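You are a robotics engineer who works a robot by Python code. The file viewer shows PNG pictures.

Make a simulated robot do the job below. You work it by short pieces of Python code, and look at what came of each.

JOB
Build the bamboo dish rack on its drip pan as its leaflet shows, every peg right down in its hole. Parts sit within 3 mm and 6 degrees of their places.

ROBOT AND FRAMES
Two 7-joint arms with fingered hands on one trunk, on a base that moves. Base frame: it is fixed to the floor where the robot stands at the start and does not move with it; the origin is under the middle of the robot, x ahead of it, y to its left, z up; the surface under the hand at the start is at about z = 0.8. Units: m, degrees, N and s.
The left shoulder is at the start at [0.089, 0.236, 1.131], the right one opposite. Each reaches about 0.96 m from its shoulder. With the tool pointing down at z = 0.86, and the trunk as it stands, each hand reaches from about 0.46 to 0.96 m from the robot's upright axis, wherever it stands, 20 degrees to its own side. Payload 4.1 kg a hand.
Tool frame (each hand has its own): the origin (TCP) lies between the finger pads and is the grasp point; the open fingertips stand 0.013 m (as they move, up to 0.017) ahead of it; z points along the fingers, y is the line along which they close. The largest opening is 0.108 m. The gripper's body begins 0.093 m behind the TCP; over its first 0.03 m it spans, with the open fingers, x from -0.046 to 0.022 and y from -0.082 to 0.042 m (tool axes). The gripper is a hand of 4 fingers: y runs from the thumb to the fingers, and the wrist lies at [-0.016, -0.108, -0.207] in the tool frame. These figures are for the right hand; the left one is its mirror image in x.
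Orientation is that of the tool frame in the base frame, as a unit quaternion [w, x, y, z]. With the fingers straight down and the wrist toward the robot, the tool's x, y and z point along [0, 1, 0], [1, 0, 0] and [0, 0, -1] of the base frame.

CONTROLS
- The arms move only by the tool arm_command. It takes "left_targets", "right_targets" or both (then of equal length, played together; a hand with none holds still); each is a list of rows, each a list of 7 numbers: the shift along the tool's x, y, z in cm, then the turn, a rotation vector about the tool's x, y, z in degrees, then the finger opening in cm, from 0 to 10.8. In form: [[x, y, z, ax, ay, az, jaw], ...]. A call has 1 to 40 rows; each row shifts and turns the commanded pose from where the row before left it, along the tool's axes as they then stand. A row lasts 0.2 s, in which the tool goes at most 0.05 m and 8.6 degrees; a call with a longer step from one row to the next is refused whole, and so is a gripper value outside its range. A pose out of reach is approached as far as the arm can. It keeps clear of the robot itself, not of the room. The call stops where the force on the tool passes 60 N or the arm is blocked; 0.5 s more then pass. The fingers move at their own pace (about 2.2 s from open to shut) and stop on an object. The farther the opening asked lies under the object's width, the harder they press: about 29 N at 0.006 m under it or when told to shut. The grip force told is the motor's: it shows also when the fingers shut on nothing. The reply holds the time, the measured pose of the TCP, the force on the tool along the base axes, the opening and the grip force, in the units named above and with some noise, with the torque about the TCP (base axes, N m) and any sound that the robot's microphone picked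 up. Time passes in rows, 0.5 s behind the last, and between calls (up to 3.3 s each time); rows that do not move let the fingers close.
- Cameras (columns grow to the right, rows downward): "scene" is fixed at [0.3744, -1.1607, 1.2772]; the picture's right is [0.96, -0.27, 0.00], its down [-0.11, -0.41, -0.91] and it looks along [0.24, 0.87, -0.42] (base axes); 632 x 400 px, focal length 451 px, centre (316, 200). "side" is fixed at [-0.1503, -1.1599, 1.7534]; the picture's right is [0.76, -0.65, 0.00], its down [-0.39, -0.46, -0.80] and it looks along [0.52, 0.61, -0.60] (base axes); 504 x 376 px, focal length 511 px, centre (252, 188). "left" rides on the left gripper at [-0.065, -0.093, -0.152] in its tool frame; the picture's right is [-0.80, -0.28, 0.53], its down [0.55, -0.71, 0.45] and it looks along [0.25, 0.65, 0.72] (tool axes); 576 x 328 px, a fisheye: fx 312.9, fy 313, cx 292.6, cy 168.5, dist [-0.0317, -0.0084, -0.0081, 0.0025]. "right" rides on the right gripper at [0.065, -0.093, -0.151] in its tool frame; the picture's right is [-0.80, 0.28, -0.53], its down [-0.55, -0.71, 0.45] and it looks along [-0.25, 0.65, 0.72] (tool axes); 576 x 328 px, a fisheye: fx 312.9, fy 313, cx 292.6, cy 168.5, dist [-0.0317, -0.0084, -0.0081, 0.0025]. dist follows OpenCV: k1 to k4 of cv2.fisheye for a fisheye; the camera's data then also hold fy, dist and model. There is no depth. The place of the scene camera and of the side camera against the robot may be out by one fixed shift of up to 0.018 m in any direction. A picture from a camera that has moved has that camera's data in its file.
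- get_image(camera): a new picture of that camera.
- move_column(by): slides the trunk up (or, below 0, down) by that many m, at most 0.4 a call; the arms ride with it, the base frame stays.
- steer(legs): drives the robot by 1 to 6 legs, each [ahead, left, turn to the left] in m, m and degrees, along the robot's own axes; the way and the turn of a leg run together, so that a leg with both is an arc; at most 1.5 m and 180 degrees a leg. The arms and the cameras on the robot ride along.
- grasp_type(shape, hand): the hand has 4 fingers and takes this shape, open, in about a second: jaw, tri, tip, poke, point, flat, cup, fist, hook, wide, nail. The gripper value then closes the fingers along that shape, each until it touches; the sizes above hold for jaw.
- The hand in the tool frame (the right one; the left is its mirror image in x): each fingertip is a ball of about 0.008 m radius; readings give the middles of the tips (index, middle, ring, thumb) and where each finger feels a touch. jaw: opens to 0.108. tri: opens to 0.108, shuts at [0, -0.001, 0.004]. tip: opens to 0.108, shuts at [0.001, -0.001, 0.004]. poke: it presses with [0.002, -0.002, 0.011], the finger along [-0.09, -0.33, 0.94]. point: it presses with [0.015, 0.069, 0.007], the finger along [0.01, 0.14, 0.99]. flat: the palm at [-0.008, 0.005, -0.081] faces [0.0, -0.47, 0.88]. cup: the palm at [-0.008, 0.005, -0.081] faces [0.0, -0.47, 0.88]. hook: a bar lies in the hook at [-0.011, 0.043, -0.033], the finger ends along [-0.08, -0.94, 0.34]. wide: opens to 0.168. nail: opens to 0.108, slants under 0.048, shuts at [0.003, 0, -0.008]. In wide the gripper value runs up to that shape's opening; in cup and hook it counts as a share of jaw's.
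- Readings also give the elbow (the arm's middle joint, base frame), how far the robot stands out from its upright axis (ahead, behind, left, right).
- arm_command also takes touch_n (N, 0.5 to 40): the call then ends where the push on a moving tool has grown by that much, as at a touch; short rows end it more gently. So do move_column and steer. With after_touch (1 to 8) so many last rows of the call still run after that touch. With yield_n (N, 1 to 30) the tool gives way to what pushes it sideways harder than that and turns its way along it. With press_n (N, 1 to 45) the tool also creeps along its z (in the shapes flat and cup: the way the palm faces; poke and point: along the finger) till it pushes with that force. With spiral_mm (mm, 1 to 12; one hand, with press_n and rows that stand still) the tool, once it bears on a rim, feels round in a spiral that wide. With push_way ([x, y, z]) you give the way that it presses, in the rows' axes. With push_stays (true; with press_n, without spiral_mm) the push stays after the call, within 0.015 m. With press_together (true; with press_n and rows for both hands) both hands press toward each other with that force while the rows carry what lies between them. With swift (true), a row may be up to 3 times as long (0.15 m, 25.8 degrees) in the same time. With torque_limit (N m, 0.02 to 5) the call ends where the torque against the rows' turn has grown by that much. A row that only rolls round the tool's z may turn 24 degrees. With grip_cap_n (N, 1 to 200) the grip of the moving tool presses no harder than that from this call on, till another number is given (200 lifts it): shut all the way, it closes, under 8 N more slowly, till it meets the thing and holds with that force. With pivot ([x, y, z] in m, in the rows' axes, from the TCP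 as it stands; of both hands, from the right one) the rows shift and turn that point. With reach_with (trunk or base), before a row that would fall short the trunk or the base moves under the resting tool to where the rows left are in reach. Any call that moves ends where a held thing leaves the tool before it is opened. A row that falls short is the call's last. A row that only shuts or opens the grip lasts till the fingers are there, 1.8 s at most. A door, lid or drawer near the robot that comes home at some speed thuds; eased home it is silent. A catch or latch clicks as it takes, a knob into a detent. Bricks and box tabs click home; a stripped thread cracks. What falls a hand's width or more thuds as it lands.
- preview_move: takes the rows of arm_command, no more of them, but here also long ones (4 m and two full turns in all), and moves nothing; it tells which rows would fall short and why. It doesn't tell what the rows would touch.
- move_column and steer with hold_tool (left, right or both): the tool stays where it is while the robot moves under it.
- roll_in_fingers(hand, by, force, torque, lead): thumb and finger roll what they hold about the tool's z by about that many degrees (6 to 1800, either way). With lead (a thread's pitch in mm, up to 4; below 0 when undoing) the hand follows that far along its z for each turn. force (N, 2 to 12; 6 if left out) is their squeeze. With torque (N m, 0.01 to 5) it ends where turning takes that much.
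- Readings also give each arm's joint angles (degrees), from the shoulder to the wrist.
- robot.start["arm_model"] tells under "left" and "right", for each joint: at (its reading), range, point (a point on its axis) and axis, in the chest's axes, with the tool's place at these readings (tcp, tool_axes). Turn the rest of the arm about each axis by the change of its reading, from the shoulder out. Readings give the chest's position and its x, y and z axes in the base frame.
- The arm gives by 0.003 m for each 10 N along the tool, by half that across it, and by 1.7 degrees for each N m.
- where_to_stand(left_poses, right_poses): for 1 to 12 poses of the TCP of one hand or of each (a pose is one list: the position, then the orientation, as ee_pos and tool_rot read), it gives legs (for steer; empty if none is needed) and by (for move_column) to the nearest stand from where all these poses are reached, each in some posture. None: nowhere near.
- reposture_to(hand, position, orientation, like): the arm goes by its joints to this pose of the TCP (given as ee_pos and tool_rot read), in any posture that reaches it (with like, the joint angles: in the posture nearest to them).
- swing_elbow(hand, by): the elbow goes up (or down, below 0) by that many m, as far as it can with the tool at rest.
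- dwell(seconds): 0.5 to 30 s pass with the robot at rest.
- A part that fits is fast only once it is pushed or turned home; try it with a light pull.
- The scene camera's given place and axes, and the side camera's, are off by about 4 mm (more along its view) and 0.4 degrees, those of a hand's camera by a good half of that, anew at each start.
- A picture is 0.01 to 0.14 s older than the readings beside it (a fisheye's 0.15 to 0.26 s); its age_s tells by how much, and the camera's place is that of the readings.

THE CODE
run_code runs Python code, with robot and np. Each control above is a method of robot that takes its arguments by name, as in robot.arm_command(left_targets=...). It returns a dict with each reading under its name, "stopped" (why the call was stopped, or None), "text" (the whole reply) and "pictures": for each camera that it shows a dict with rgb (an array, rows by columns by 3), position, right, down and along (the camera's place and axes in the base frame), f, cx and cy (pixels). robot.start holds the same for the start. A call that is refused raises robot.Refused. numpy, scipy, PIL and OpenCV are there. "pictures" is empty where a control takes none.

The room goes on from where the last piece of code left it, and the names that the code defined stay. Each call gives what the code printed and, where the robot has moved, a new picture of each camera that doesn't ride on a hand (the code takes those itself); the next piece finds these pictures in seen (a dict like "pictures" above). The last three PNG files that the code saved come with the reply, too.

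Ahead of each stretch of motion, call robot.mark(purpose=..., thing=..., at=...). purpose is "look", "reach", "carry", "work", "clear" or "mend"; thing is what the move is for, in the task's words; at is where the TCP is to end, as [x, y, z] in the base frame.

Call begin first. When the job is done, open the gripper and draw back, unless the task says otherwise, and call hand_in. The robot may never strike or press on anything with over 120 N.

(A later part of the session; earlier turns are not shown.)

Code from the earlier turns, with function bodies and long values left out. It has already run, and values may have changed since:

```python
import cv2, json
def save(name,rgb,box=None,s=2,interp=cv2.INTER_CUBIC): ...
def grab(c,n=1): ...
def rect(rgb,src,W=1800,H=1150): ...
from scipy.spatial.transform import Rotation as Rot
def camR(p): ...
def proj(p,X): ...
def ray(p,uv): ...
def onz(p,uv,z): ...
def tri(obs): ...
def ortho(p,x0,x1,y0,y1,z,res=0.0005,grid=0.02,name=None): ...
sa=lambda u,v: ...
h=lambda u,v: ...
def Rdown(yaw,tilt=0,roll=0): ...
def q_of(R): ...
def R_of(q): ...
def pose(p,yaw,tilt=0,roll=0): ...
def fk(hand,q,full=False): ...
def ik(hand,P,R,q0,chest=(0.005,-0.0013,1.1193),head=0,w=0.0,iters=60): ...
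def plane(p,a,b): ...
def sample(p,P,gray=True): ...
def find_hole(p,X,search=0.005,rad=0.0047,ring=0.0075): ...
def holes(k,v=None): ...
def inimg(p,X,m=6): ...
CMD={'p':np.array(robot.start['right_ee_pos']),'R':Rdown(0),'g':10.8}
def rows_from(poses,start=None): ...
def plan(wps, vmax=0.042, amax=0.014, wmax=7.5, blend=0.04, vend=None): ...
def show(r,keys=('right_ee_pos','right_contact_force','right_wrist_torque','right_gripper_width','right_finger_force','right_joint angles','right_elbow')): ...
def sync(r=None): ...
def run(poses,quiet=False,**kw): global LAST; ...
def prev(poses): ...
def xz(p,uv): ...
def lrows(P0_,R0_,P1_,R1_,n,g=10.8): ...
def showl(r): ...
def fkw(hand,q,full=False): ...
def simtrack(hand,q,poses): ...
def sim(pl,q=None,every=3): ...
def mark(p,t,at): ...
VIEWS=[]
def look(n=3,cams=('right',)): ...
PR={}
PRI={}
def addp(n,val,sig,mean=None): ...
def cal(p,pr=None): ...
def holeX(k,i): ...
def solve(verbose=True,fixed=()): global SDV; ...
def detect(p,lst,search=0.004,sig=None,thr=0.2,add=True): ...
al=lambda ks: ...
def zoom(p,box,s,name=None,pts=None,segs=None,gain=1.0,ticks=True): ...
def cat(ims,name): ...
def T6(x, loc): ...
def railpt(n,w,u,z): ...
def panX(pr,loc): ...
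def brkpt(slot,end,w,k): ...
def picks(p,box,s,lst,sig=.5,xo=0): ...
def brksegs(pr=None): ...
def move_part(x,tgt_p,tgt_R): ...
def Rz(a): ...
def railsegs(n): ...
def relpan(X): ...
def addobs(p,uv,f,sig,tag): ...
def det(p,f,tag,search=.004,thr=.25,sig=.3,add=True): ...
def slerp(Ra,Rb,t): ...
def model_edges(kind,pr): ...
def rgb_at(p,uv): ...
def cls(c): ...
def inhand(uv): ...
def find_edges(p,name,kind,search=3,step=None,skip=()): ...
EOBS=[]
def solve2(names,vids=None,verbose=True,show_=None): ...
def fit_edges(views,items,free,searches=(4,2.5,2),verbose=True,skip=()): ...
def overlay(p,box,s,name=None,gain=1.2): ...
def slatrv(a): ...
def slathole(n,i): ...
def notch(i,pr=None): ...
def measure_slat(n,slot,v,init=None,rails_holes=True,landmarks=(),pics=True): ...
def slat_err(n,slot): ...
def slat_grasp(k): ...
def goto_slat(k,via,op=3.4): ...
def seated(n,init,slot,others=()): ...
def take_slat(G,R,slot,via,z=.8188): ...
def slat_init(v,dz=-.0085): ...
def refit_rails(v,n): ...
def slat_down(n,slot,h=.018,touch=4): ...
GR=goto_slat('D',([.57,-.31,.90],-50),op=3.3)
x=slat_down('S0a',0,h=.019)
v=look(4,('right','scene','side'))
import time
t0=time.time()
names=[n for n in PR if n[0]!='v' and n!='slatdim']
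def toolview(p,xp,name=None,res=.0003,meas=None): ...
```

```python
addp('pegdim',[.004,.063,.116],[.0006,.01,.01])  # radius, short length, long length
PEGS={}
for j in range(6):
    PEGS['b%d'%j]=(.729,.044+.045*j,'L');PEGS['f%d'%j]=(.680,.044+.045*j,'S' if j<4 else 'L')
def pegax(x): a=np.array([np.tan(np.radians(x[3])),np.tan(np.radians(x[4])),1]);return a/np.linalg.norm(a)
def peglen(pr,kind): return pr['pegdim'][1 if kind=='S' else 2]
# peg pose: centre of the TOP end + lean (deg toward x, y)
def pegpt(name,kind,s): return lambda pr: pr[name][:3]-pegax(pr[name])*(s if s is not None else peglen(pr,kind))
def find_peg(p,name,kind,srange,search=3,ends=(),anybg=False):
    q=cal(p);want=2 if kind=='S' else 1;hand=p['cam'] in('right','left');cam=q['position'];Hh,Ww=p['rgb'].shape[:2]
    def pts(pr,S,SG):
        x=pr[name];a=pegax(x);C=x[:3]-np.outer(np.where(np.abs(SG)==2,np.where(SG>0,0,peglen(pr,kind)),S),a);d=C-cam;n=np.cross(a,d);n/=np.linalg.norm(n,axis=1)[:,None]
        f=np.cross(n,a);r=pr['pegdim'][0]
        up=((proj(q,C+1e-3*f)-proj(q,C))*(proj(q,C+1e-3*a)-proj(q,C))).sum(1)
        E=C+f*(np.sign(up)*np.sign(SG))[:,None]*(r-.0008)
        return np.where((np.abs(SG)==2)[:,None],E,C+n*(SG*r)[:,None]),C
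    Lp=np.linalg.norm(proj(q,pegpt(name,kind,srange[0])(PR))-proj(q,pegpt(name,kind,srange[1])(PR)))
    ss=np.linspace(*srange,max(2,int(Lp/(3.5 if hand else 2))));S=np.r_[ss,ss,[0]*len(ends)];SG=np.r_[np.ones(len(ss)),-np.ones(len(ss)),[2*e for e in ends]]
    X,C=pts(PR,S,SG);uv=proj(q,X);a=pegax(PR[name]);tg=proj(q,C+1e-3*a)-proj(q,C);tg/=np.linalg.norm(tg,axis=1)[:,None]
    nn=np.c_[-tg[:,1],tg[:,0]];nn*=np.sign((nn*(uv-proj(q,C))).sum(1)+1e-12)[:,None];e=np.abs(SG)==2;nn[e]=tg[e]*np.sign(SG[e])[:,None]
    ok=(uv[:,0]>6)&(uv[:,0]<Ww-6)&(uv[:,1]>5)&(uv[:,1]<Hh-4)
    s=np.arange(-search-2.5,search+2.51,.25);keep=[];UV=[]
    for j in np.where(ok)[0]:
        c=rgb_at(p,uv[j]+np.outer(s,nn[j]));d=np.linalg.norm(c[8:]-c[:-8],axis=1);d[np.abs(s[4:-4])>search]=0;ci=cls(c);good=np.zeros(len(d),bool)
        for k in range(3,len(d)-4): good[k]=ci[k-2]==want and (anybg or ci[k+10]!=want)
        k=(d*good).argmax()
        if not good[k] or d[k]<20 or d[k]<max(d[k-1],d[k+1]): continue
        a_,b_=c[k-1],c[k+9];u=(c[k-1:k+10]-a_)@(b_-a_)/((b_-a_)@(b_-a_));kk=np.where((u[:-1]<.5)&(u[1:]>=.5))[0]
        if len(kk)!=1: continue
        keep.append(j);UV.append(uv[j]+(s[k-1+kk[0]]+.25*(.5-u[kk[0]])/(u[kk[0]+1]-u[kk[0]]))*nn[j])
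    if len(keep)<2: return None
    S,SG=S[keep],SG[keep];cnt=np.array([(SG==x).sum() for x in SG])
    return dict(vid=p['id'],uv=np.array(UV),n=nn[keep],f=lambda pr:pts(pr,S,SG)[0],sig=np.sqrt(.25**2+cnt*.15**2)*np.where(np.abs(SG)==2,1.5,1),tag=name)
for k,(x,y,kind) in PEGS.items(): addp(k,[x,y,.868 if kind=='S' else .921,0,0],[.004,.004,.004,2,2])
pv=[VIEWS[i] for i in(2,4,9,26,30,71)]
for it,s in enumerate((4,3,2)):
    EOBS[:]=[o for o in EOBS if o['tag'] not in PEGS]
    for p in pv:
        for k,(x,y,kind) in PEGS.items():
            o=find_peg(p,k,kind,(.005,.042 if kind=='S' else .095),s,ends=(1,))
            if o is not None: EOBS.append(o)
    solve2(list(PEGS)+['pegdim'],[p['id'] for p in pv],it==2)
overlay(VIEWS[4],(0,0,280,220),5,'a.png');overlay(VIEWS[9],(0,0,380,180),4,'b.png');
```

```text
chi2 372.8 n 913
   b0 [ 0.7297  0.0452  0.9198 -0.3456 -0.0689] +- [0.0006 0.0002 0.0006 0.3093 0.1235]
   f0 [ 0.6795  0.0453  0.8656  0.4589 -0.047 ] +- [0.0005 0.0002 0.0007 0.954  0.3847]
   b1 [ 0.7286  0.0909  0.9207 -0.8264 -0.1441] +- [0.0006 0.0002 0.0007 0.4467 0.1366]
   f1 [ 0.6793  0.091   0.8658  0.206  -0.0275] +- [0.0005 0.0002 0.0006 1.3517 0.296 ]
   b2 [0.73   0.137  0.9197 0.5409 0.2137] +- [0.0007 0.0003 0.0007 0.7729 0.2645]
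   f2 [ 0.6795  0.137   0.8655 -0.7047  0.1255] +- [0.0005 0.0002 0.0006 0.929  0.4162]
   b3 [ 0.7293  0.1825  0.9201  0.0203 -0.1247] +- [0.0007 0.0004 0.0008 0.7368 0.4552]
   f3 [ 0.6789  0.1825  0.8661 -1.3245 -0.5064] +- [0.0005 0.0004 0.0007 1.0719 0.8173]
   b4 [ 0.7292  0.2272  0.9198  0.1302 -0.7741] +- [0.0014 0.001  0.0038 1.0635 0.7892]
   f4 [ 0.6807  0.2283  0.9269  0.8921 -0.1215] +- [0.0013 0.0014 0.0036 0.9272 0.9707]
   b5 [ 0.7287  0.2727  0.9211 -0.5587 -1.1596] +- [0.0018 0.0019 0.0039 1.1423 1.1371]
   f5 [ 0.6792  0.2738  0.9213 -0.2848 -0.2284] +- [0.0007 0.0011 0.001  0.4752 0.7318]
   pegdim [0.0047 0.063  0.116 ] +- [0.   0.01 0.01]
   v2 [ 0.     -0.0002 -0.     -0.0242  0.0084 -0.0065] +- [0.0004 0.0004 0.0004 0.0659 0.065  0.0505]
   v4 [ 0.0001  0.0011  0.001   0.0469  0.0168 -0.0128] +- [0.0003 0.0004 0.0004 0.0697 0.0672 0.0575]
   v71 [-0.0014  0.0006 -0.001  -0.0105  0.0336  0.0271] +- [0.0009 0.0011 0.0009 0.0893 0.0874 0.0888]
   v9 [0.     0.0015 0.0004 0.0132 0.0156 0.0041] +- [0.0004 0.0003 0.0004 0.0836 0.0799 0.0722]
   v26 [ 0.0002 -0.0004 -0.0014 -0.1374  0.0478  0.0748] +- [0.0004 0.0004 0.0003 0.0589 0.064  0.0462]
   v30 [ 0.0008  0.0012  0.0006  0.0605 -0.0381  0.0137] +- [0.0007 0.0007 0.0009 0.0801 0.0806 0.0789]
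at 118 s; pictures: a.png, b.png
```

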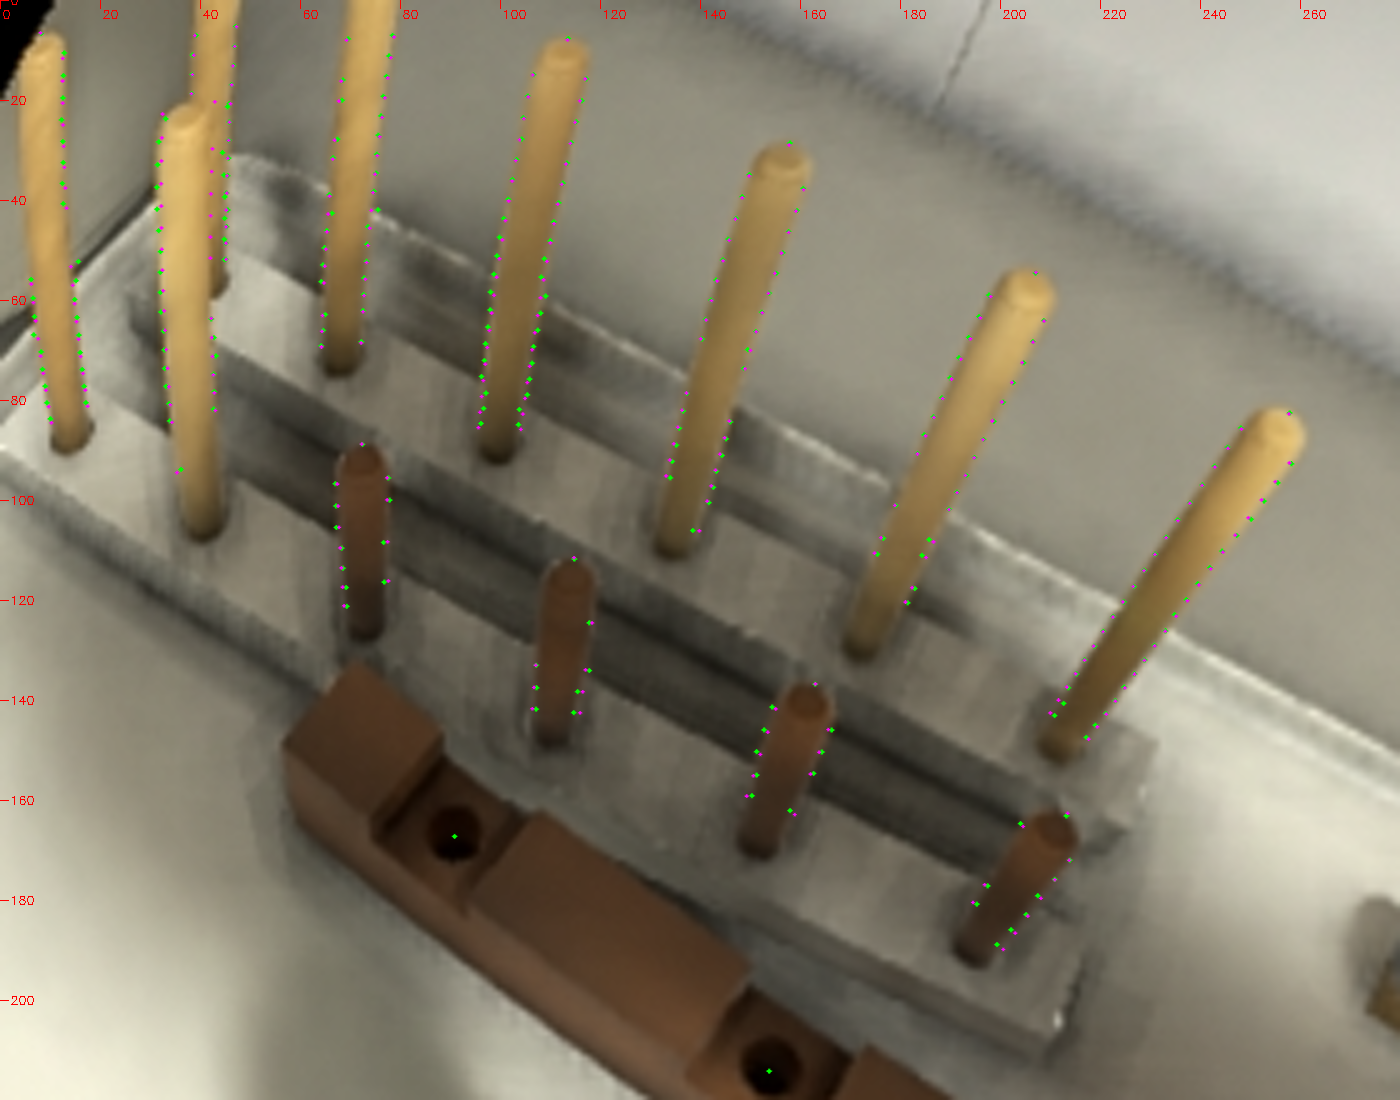

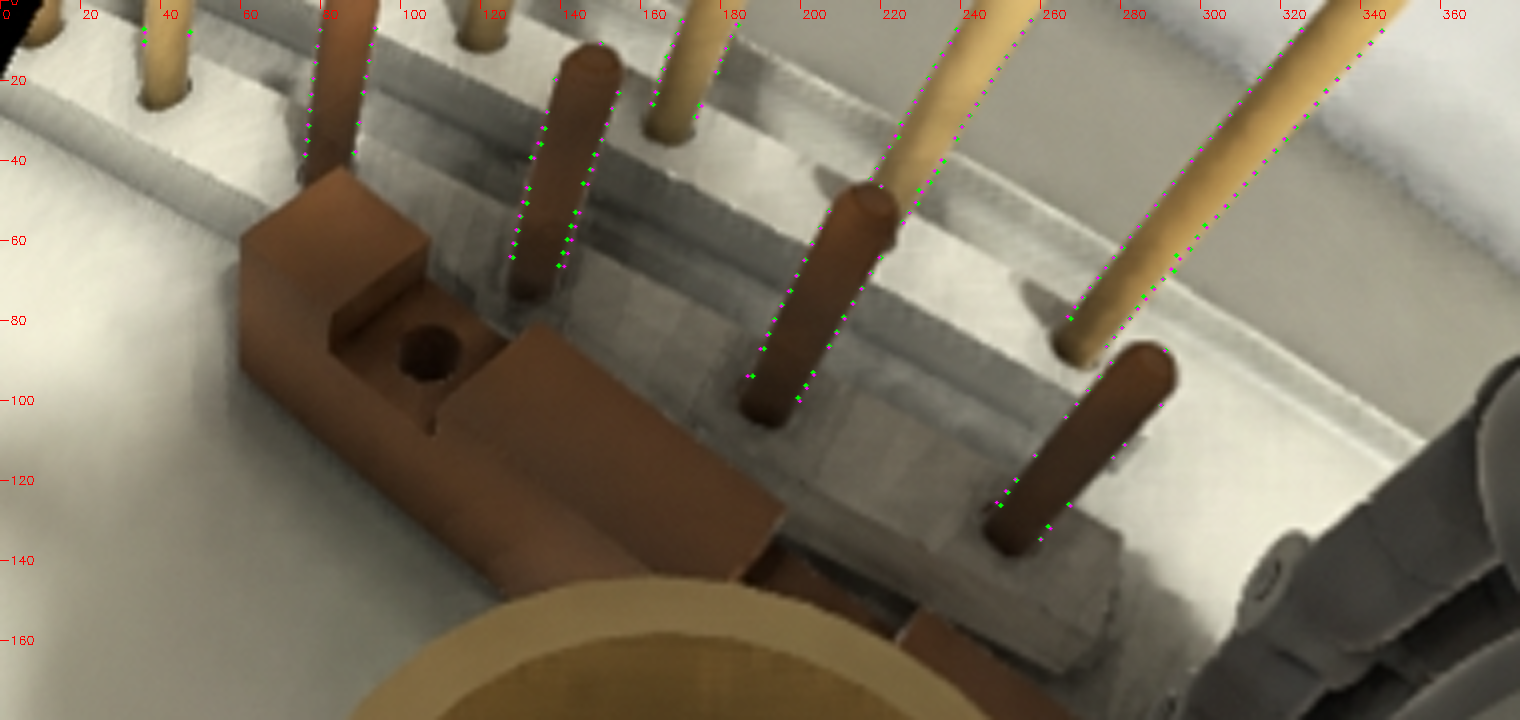

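```python
PR['pegdim']=np.array([.0047,.060,.115])
for j in range(6):
    for rr,x in(('b',.7294),('f',.6794)):
        k='%s%d'%(rr,j)
        if j>=4: PR[k]=np.array([x,.0453+.0457*j,.920,0,0])
def handcaps(op=.020,curl=True):
    d=(op-.028)/2;C=[]
    def chain(pts,rs):
        for i in range(len(pts)-1): C.append((np.array(pts[i]),np.array(pts[i+1]),rs[i]))
    chain([(.002,.022+d,.004),(.005,.036+d,-.009),(.009,.047+.7*d,-.036),(.014,.029,-.08)],[.008,.009,.011])
    chain([(0,-.022+(-d),.003),(0,-.033-d,-.021),(0,-.0415-.6*d,-.057),(.003,-.035,-.10)],[.009,.011,.014])
    for x in(-.009,-.03):
        if curl: chain([(x,-.012,-.055),(x,.010,-.040),(x,.029,-.082)],[.010,.011])
        else: chain([(x,.022+d,.002),(x,.037+d,-.011),(x,.047+.7*d,-.038),(x,.029,-.082)],[.008,.009,.011])
    for x in(.008,-.012,-.032): chain([(x,.026,-.088),(x,-.06,-.125)],[.016])
    chain([(.065,-.093,-.151),(.075,-.11,-.175)],[.025])
    return C
def clearance(P,R,present,op=.020,curl=True,extra=()):
    best=(1,None)
    for A,B,r in handcaps(op,curl):
        X=np.linspace(A,B,12)@R.T+P
        for k,c,rad in [(k,PR[k][:3],.0045) for k in present]+list(extra):
            d=np.sqrt(np.maximum(np.hypot(X[:,0]-c[0],X[:,1]-c[1])-rad,0)**2+np.maximum(X[:,2]-c[2],0)**2).min()-r
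            if d<best[0]: best=(d,k)
    return best
CUP=('cup',np.array([.561,.068,.905]),.022)
order=['f0','f1','f2','f3','b0','b1','b2','b3','f4','b4','f5','b5']
qn=[96,35,-100,80,-110,55,-100]
for i,k in enumerate(order):
    if k not in('f0','f1','f2','f3','b0','b3','f5','b5'): continue
    print(k)
    for roll in(0,12,25):
        s=''
        for yaw in(-75,-60,-45,-30,-15,0,15,30):
            R=Rdown(yaw,0,roll);P=np.r_[PR[k][:2],PR[k][2]-.009]-R@[.001,-.001,.004]
            cl=clearance(P,R,order[i+1:],extra=[CUP]);cl2=clearance(P,R,order[i+1:],curl=False,extra=[CUP]);q,err,m,el=ik('right',P,R,qn,iters=30)
            s+=' | %d: %3.0f/%3.0f %s'%(yaw,min(cl[0]*1000,99),min(cl2[0]*1000,99),'j4=%2.0f m%2.0f'%(q[3],m) if err<.001 else '   --    ')
        print('  roll',roll,s)
```

```text
f0
  roll 0  | -75:  12/ 12 j4=42 m20 | -60:  16/ 16 j4=53 m26 | -45:   9/  9 j4=62 m32 | -30:   0/  0 j4=70 m39 | -15: -10/-10 j4=76 m47 | 0:  -6/ -6 j4=79 m49 | 15:   6/-11 j4=80 m50 | 30:   6/-10 j4=79 m38
  roll 12  | -75:  13/ 13 j4=57 m25 | -60:  18/ 18 j4=67 m31 | -45:  21/ 21 j4=75 m38 | -30:  10/ 10 j4=80 m46 | -15:  -2/ -2 j4=84 m47 | 0: -11/-11 j4=84 m49 | 15:  -3/ -9 j4=81 m53 | 30:   5/-11 j4=77 m27
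  roll 25  | -75:  15/ 15 j4=69 m28 | -60:  20/ 20 j4=78 m35 | -45:  23/ 23 j4=85 m43 | -30:  15/ 15 j4=90 m39 | -15:   7/  7 j4=91 m37 | 0:  -5/ -5 j4=88 m44 | 15: -11/-11 j4=81 m52 | 30:  -5/-11 j4=73 m13
f1
  roll 0  | -75:  12/ 12 j4=29 m17 | -60:   8/  8 j4=43 m24 | -45:   8/  8 j4=54 m31 | -30:  -1/ -1 j4=62 m36 | -15: -10/-10 j4=69 m40 | 0:  -6/ -6 j4=73 m45 | 15:   5/-11 j4=75 m48 | 30:   6/ -9 j4=74 m39
  roll 12  | -75:  14/ 14 j4=47 m24 | -60:  13/ 13 j4=58 m30 | -45:   8/  8 j4=67 m37 | -30:  10/  6 j4=74 m42 | -15:  -2/ -2 j4=78 m47 | 0: -11/-11 j4=79 m50 | 15:  -3/ -9 j4=77 m53 | 30:   4/-11 j4=73 m30
  roll 25  | -75:  15/ 15 j4=60 m27 | -60:  20/ 20 j4=71 m34 | -45:  11/ 11 j4=79 m41 | -30:   6/  6 j4=84 m41 | -15:   7/  0 j4=86 m39 | 0:  -5/-10 j4=84 m44 | 15: -11/-11 j4=78 m56 | 30:  -9/-11 j4=70 m17
f2
  roll 0  | -75:  11/ 11    --     | -60:   7/  7 j4=28 m17 | -45:   7/  7 j4=43 m23 | -30:   0/  0 j4=53 m29 | -15:  -9/ -9 j4=61 m34 | 0:  -6/ -6 j4=66 m38 | 15:   6/-11 j4=68 m42 | 30:   6/-10 j4=68 m39
  roll 12  | -75:  13/ 13 j4=34 m18 | -60:  12/ 12 j4=48 m25 | -45:   7/  7 j4=58 m30 | -30:  10/  5 j4=66 m35 | -15:  -1/ -1 j4=71 m40 | 0: -10/-10 j4=73 m44 | 15:  -2/ -9 j4=71 m47 | 30:   4/-11 j4=67 m31
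  roll 25  | -75:  14/ 14 j4=50 m22 | -60:  19/ 19 j4=62 m29 | -45:  10/ 10 j4=71 m35 | -30:   6/  6 j4=77 m40 | -15:   8/ -0 j4=80 m41 | 0:  -4/-11 j4=78 m46 | 15: -11/-11 j4=73 m52 | 30:  -9/-11 j4=65 m20
f3
  roll 0  | -75:  -4/ -4    --     | -60:   6/  6    --     | -45:   8/  8 j4=27 m14 | -30:   0/  0 j4=41 m21 | -15:  -9/ -9 j4=51 m26 | 0:  -6/ -6 j4=57 m31 | 15:   6/-11 j4=60 m35 | 30:   7/-10 j4=61 m38
  roll 12  | -75:   8/  8 j4= 7 m 4 | -60:  14/ 14 j4=34 m16 | -45:   8/  8 j4=48 m23 | -30:  10/  7 j4=57 m29 | -15:  -2/ -2 j4=63 m33 | 0: -10/-10 j4=65 m38 | 15:  -2/ -9 j4=65 m41 | 30:   4/-11 j4=61 m31
  roll 25  | -75:  13/ 13 j4=36 m14 | -60:  20/ 20 j4=52 m22 | -45:  11/ 11 j4=62 m28 | -30:   7/  7 j4=69 m34 | -15:   7/  1 j4=73 m39 | 0:  -5/-10 j4=72 m43 | 15: -11/-11 j4=67 m45 | 30:  -9/-11 j4=60 m21
b0
  roll 0  | -75:  11/ 11 j4=21 m16 | -60:  15/ 15 j4=38 m24 | -45:  21/ 21 j4=50 m31 | -30:  27/ 27 j4=58 m39 | -15:  32/ 32 j4=65 m47 | 0:  36/ 36 j4=68 m51 | 15:  32/ 32 j4=69 m45 | 30:  24/ 24 j4=68 m22
  roll 12  | -75:  13/ 13 j4=44 m24 | -60:  18/ 18 j4=55 m31 | -45:  23/ 23 j4=64 m38 | -30:  27/ 27 j4=70 m47 | -15:  32/ 32 j4=73 m52 | 0:  36/ 36 j4=73 m54 | 15:  32/ 32 j4=70 m42 | 30:  27/ 27 j4=65 m13
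  roll 25  | -75:  14/ 14 j4=59 m29 | -60:  19/ 19 j4=69 m36 | -45:  23/ 23 j4=76 m45 | -30:  28/ 28 j4=80 m46 | -15:  32/ 32 j4=80 m48 | 0:  36/ 36 j4=77 m57 | 15:  32/ 32 j4=70 m35 | 30:  27/ 27 j4=61 m 4
b3
  roll 0  | -75:  12/ 12    --     | -60:  16/ 16    --     | -45:  22/ 22    --     | -30:  27/ 27 j4=22 m17 | -15:  32/ 32 j4=36 m24 | 0:  36/ 36 j4=44 m30 | 15:  31/ 31 j4=47 m34 | 30:  24/ 24 j4=48 m21
  roll 12  | -75:  13/ 13    --     | -60:  18/ 18 j4= 7 m 5 | -45:  23/ 23 j4=33 m21 | -30:  28/ 28 j4=44 m28 | -15:  32/ 32 j4=51 m33 | 0:  36/ 36 j4=53 m37 | 15:  31/ 31 j4=52 m39 | 30:  26/ 26 j4=47 m16
  roll 25  | -75:  15/ 15 j4=16 m 9 | -60:  20/ 20 j4=40 m21 | -45:  23/ 23 j4=52 m29 | -30:  28/ 28 j4=59 m35 | -15:  32/ 32 j4=62 m40 | 0:  36/ 36 j4=61 m43 | 15:  31/ 31 j4=55 m41 | 30:  26/ 26 j4=46 m 8
f5
  roll 0  | -75:  35/ 35    --     | -60:  27/ 27    --     | -45:  18/ 18    --     | -30:  10/ 10    --     | -15:   5/  5 j4=19 m 9 | 0:   5/  5 j4=33 m17 | 15:  10/  3 j4=39 m22 | 30:  18/ -0 j4=42 m25
  roll 12  | -75:  35/ 35    --     | -60:  30/ 30    --     | -45:  21/ 21 j4= 6 m 1 | -30:  13/ 13 j4=31 m14 | -15:   6/  6 j4=42 m21 | 0:   4/  4 j4=47 m25 | 15:   8/  1 j4=48 m28 | 30:  15/ -1 j4=44 m26
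  roll 25  | -75:  35/ 35    --     | -60:  30/ 30 j4=20 m 5 | -45:  24/ 24 j4=40 m15 | -30:  16/ 16 j4=51 m22 | -15:   8/  8 j4=56 m28 | 0:   4/  4 j4=57 m32 | 15:   6/  1 j4=53 m34 | 30:  12/ -1 j4=46 m20
b5
  roll 0  | -75:  99/ 99    --     | -60:  99/ 99    --     | -45:  99/ 99    --     | -30:  99/ 99    --     | -15:  99/ 99    --     | 0:  99/ 99    --     | 15:  99/ 99 j4=15 m13 | 30:  99/ 99 j4=19 m 9
  roll 12  | -75:  99/ 99    --     | -60:  99/ 99    --     | -45:  99/ 99    --     | -30:  99/ 99    --     | -15:  99/ 99 j4=21 m14 | 0:  99/ 99 j4=28 m20 | 15:  99/ 99 j4=29 m22 | 30:  99/ 99 j4=23 m 6
  roll 25  | -75:  99/ 99    --     | -60:  99/ 99    --     | -45:  99/ 99 j4=19 m 9 | -30:  99/ 99 j4=35 m19 | -15:  99/ 99 j4=42 m25 | 0:  99/ 99 j4=42 m28 | 15:  99/ 99 j4=37 m28 | 30:  99/ 99 j4=24 m 1
at 118 s; pictures: none, as the robot has not moved
```

```python
p0=CMD['p'].copy();R0=CMD['R'];R=Rdown(-57,0,6)
tg=np.r_[PR['f0'][:2],.955]
sv=dict(CMD);CMD['g']=3.4
pl=plan([(p0+[0,0,.06],R0,3.4),([.59,-.25,.95],Rdown(-70,0,3),3.4),(tg,R,3.4)],blend=[.03,.12],vmax=.047);CMD.update(sv)
sim(pl,every=5);o=prev(pl)
if 'every row is in reach' in o['text']:
    mark('clear','last light slat',p0+[0,0,.06]);r=run([(p0,R0,3.4)],quiet=True)
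    mark('reach','first short dark peg',tg);r=run(pl)
    r=robot.grasp_type(shape='tip',hand='right');LAST=r;show(r);print(r['right_fingertips']);CMD['g']=10.8
    v=look(4,('right','scene','side'));save('a.png',v['right']['rgb'],None,2.5)
    cat([zoom(v['scene'],(230,50,350,180),7),zoom(v['side'],(150,40,260,160),7)],'b.png')
```

```text
[ 0.512 -0.465  0.912] [ 102.   87. -112.  111. -109.   86.  -55.] [ 0.249 -0.559  1.267]
    [ 0.589 -0.246  0.946] [ 106.   58. -104.  103. -100.   92.  -46.] [ 0.39  -0.425  1.286]
    [ 0.659 -0.023  0.954] [108.  28. -98.  76. -97.  93. -52.] [ 0.455 -0.238  1.265]
    [0.68  0.045 0.955] [108.  18. -96.  63. -98.  92. -57.] [ 0.455 -0.175  1.249]
18 rows: every row is in reach
right fingertips at the last pose, as now bent (base frame): [[0.696, 0.037, 0.953], [0.68, 0.028, 0.951], [0.665, 0.019, 0.953], [0.671, 0.06, 0.953]]
t 123.7 stopped: None | ee_pos=[0.6808, 0.0448, 0.9569] contact_force=[0.4, 0.3, 0.2] wrist_torque=[-0.03, 0.04, 0.04] gripper_width=0.0324 finger_force=0.0 joint angles=[108.5, 19.2, -95.8, 64.5, -97.8, 92.7, -56.4] elbow=[0.453, -0.1793, 1.2528]
    ["right joints allow a turn about the tool's z of: [60.0, -100.0]", 'stops so far: 1, the hardest at 78 N']
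    err mm [ 1.3 -0.5  1.9] deg [ 0.02  0.03 -0.19]
t 124.6 stopped: None | ee_pos=[0.6805, 0.0444, 0.9569] contact_force=[0.4, -0.8, -0.6] wrist_torque=[-0.06, 0.0, 0.0] gripper_width=0.1062 finger_force=0.1 joint angles=[108.5, 19.2, -95.8, 64.6, -97.8, 92.7, -56.3] elbow=[0.4554, -0.1796, 1.2525]
    ['stops so far: 1, the hardest at 78 N']
[[0.0028, 0.0607, 0.0038], [-0.0104, -0.0042, -0.0459], [-0.0268, -0.0087, -0.0548], [-0.007, -0.06, 0.0019]]
at 125 s; pictures: scene, side, a.png, b.png
```

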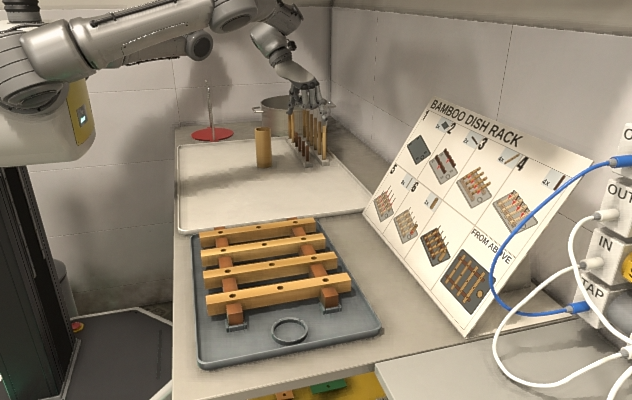

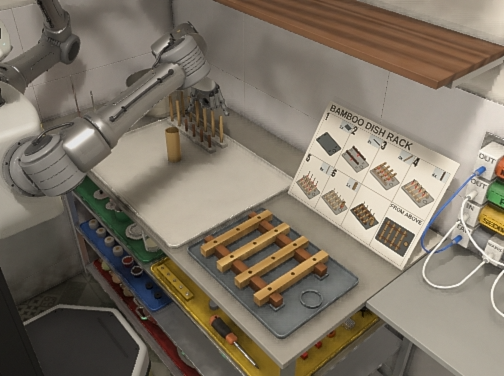

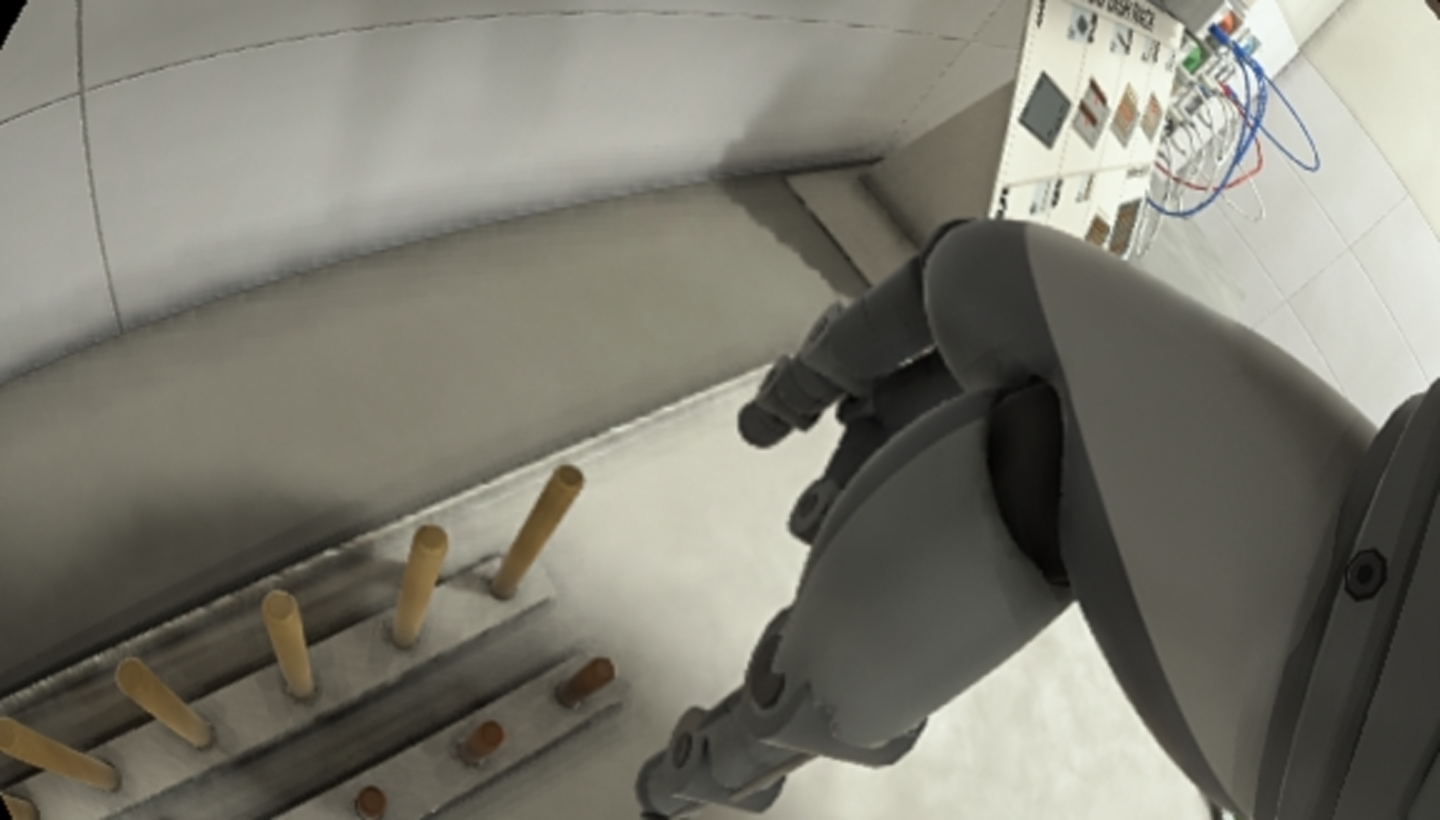

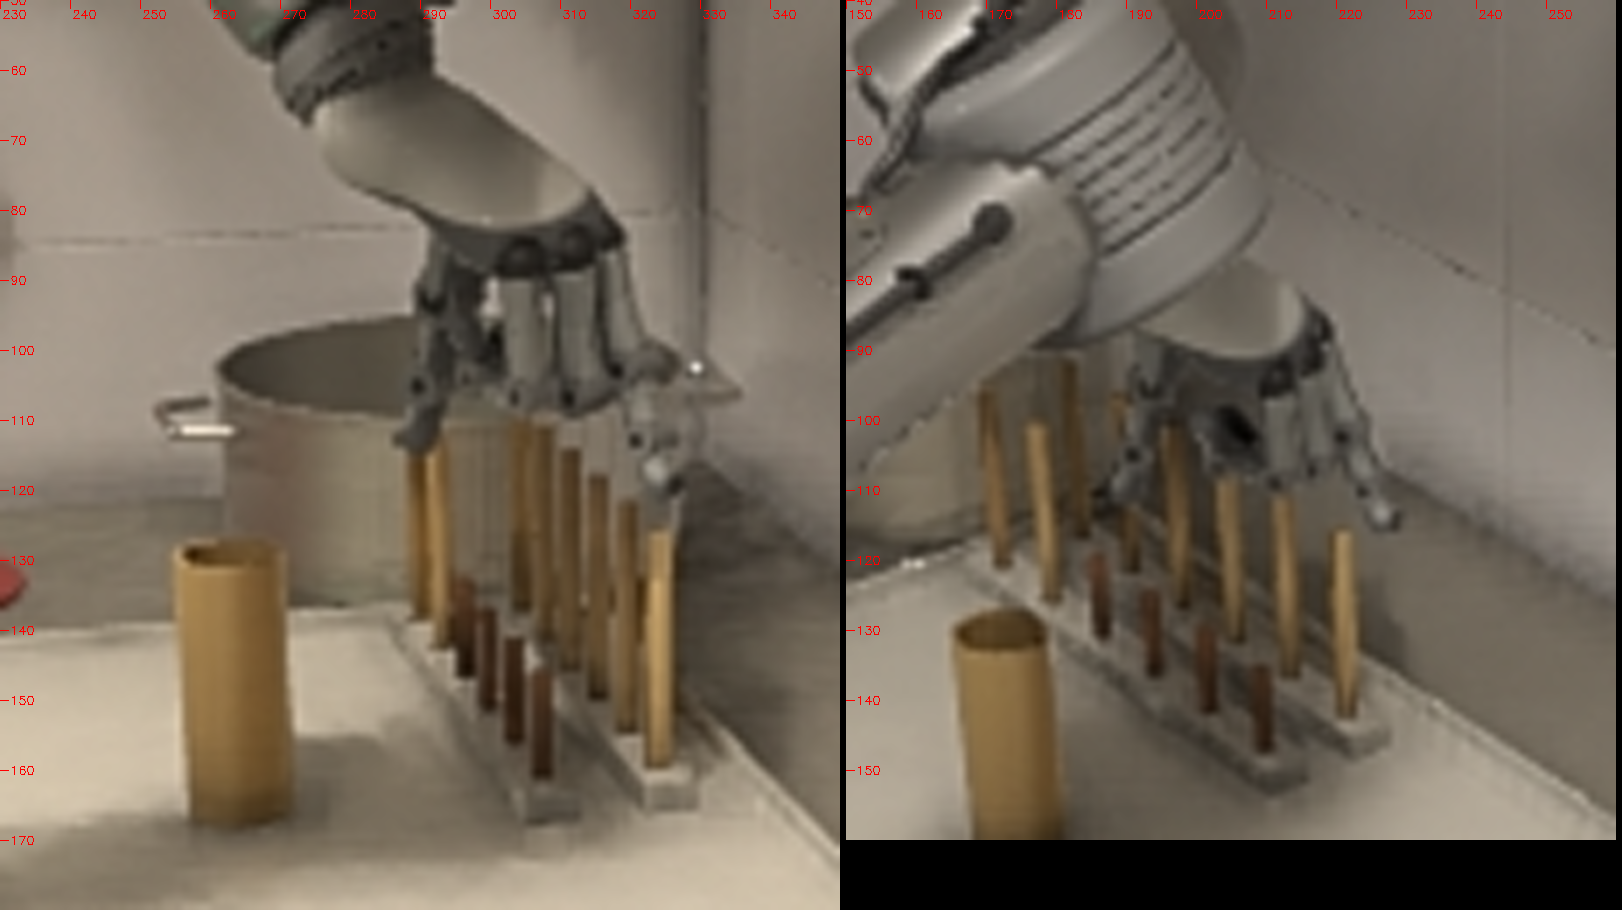

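```python
def tool_cal(p):
    # tool pose implied by the (corrected) camera pose
    q=cal(p);Rt=camR(q).T@MR;return q['position']-Rt@MT,Rt
hv=[p for p in VIEWS if p['cam']=='right']
def nominal_mount():
    Ts=[];Rs=[]
    for p in hv:
        p2=dict(p);p2['id']=-1;q=cal(p2);t,R=p['meas'];Ts.append(R.T@(q['position']-t));Rs.append(Rot.from_matrix(camR(q)@R))
    return np.mean(Ts,0),Rot.concatenate(Rs).mean().as_matrix(),np.std(Ts,0)
MT,MR,sdm=nominal_mount();print(MT,sdm)
def fit_pegs_view(views,keys,free=(),searches=(4,2.5),verbose=False):
    for s in searches:
        ids=[p['id'] for p in views]
        EOBS[:]=[o for o in EOBS if not(o['vid'] in ids and o['tag'] in keys)]
        for p in views:
            for k in keys:
                kind=PEGS[k][2];o=find_peg(p,k,kind,(.004,.042 if kind=='S' else .095),s if p['cam']=='right' else s*.6,ends=(1,))
                if o is not None: EOBS.append(o)
        solve2(list(free),ids,verbose)
tg=np.r_[PR['f0'][:2],.8885];off=np.array(LAST['right_ee_pos'])-CMD['p']
p0=CMD['p'].copy();P=tg-off*[.6,.6,1]
ts=np.array([.02,.07,.15,.26,.39,.53,.67,.79,.89,.96,1,1,1])
pl=[(p0+(P-p0)*t,R,2.0) for t in ts]
r=run(pl);print(r['right_fingertips'])
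v=look(4,('right','scene','side'));H=v['right']
fit_pegs_view([H],['f0','f1','f2','b0','b1','b2','b3'],verbose=True)
t,Rt=tool_cal(H);print('tool',t,'peg top in tool',Rt.T@(PR['f0'][:3]-t))
overlay(H,(0,100,400,328),4,'a.png');cat([zoom(v['scene'],(270,90,350,180),9),zoom(v['side'],(170,80,250,160),9)],'b.png')
```

```text
[ 0.065  -0.0932 -0.1514] [0.0009 0.0008 0.0008]
t 127.6 stopped: None | ee_pos=[0.6799, 0.0457, 0.8863] contact_force=[0.3, 0.7, -0.2] wrist_torque=[0.03, 0.0, 0.01] gripper_width=0.0199 finger_force=0.1 joint angles=[103.5, 16.3, -98.3, 64.0, -100.8, 89.0, -52.8] elbow=[0.4644, -0.1712, 1.213]
    ["right joints allow a turn about the tool's z of: [60.0, -100.0]", 'stops so far: 1, the hardest at 78 N']
    err mm [ 1.  -0.1 -0.3] deg [0.01 0.02 0.06]
[[0.0006, 0.0172, 0.0044], [-0.009, -0.0045, -0.0495], [-0.0272, -0.0074, -0.0595], [-0.0011, -0.0187, 0.0029]]
chi2 126.9 n 142
   v83 [ 0.0004 -0.      0.0005 -0.006   0.0274  0.2051] +- [0.0002 0.0002 0.0002 0.0654 0.0655 0.0548]
chi2 123.3 n 140
   v83 [0.0005 0.     0.0007 0.0124 0.0638 0.1562] +- [0.0002 0.0002 0.0002 0.0657 0.0651 0.0586]
tool [0.6798 0.0447 0.8867] peg top in tool [-0.0021 -0.0006  0.021 ]
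at 128 s; pictures: scene, side, a.png, b.png
```

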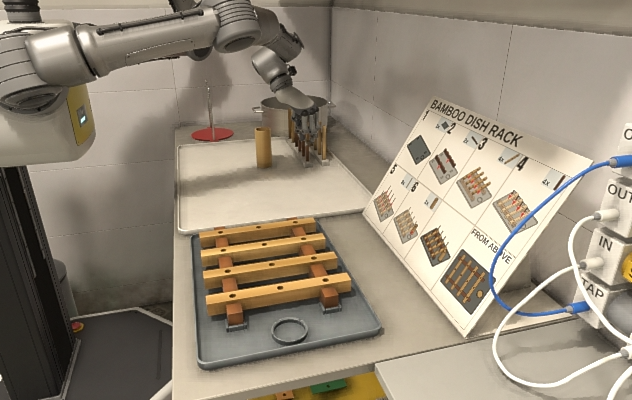

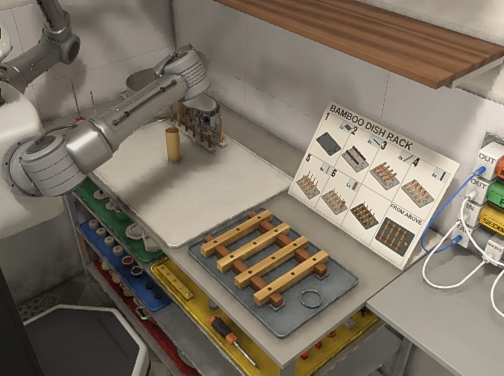

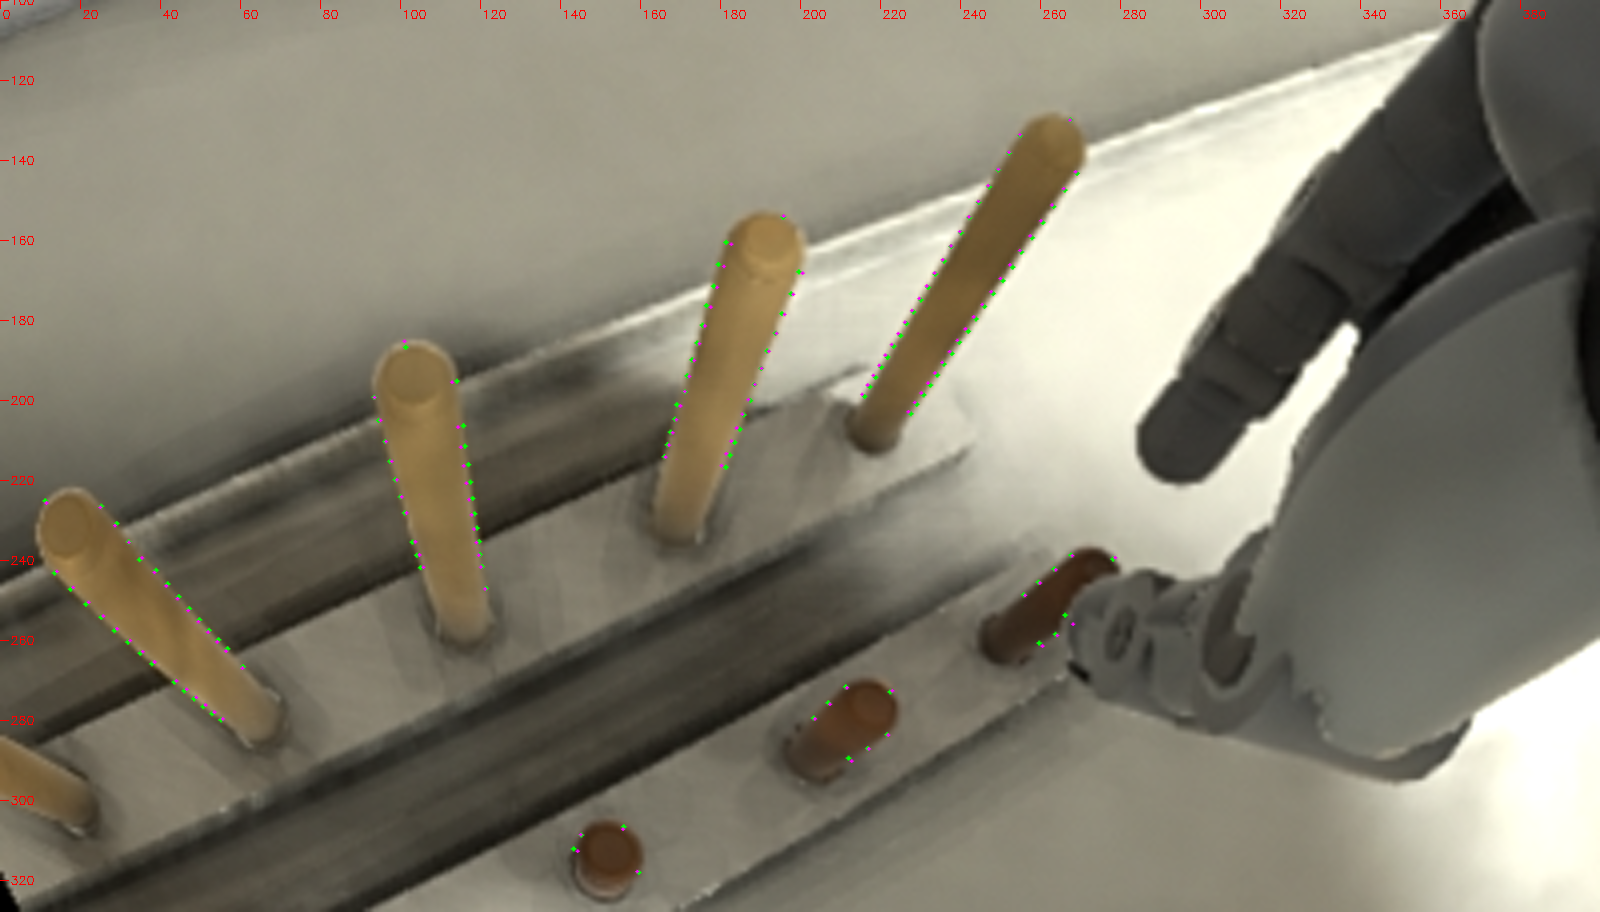

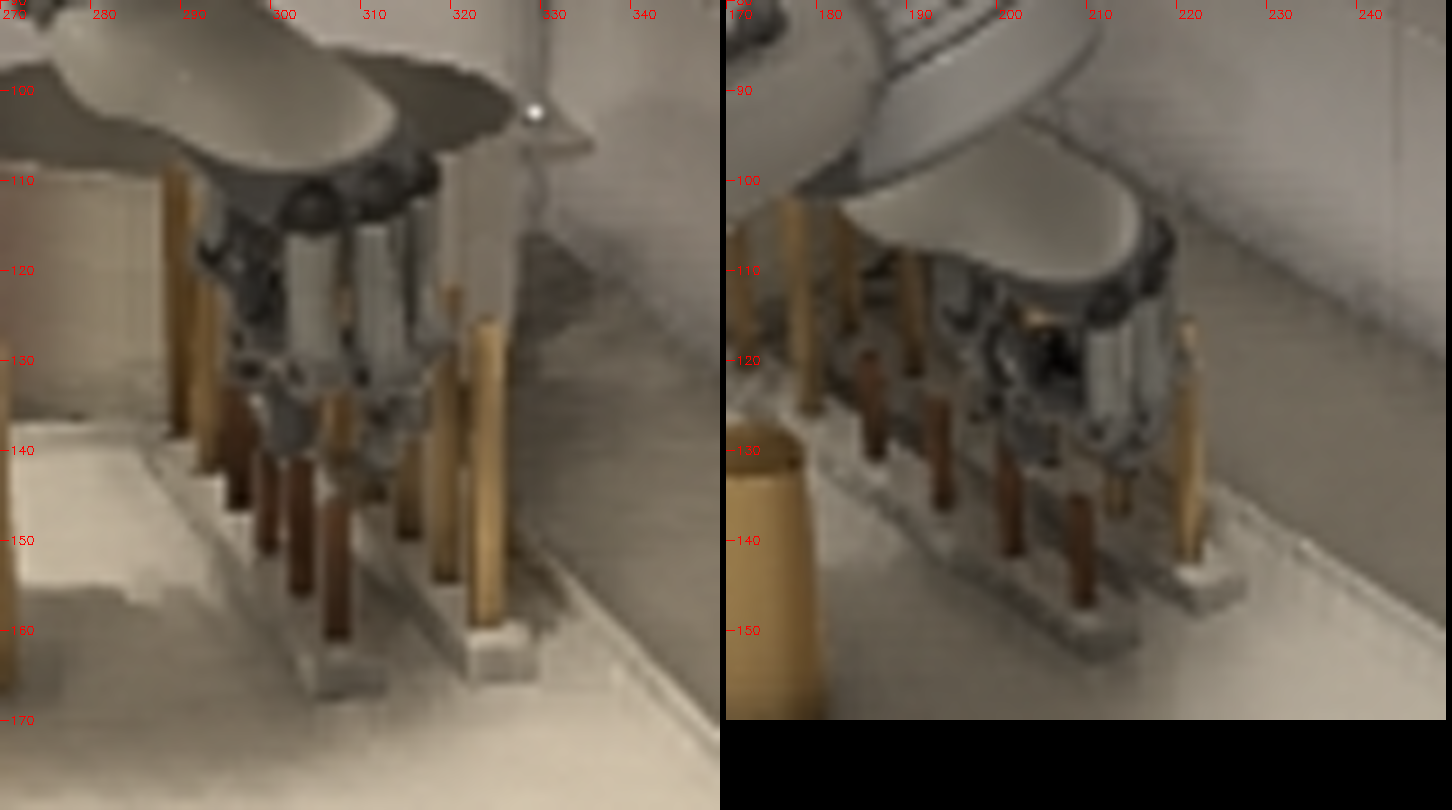

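```python
def toolpix(X):
    p=dict(position=MT,right=MR[0],down=MR[1],along=MR[2],f=312.9,fy=313.,cx=292.6,cy=168.5,dist=H['dist']);return proj(p,X)
print(toolpix(np.array(LAST['right_fingertips'])))
PINCH=np.array([0.0002,-.0008,.0037])
def peg_grab(k,H,depth=.012,cap=9):
    t,Rt=tool_cal(H);tg=PR[k][:3]-pegax(PR[k])*depth-Rt@PINCH;d=tg-t;p0=CMD['p'].copy();R=CMD['R'];print('move',np.round(d*1000,1))
    n=5;pl=[(p0+d*[a,a,b],R,CMD['g']) for a,b in((.6,.12),(1,.36),(1,.64),(1,.88),(1,1))]
    mark('reach','peg in its holder',p0+d)
    r=run(pl,quiet=True)
    if r['stopped'] or np.linalg.norm(r['right_contact_force'])>2.5: show(r);return None
    r=run([(p0+d,R,0.0)],grip_cap_n=cap);print(r['right_fingertips'],r.get('right_touch'));return r
r=peg_grab('f0',H);g=0.0
v=look(4,('right','scene','side'));H=v['right']
zoom(H,(200,160,360,300),8,'a.png');cat([zoom(v['scene'],(270,100,350,180),9),zoom(v['side'],(170,80,250,160),9)],'b.png')
```

```text
[[292.6957 210.682 ]
 [354.4146 216.8164]
 [393.2772 232.2545]
 [278.8366 259.3813]]
move [ -0.4  -0.4 -29.4]
t 130.1 stopped: None | ee_pos=[0.6787, 0.0457, 0.8585] contact_force=[-0.2, 0.7, 0.1] wrist_torque=[-0.01, 0.0, 0.02] gripper_width=0.0093 finger_force=8.8 joint angles=[101.4, 15.0, -99.4, 63.4, -102.1, 87.4, -51.5] elbow=[0.4673, -0.1647, 1.1965]
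    ["right joints allow a turn about the tool's z of: [60.0, -90.0]", 'stops so far: 1, the hardest at 78 N']
    err mm [0.2 0.4 1.3] deg [0.01 0.02 0.06]
[[0.0007, 0.0091, 0.0037], [-0.0091, -0.0034, -0.0532], [-0.0274, -0.0065, -0.0624], [0.0012, -0.0103, 0.0014]] [[0.0019, 0.0054, 0.0042], None, None, [0.0017, -0.0051, 0.0035]]
at 130 s; pictures: scene, side, a.png, b.png
```

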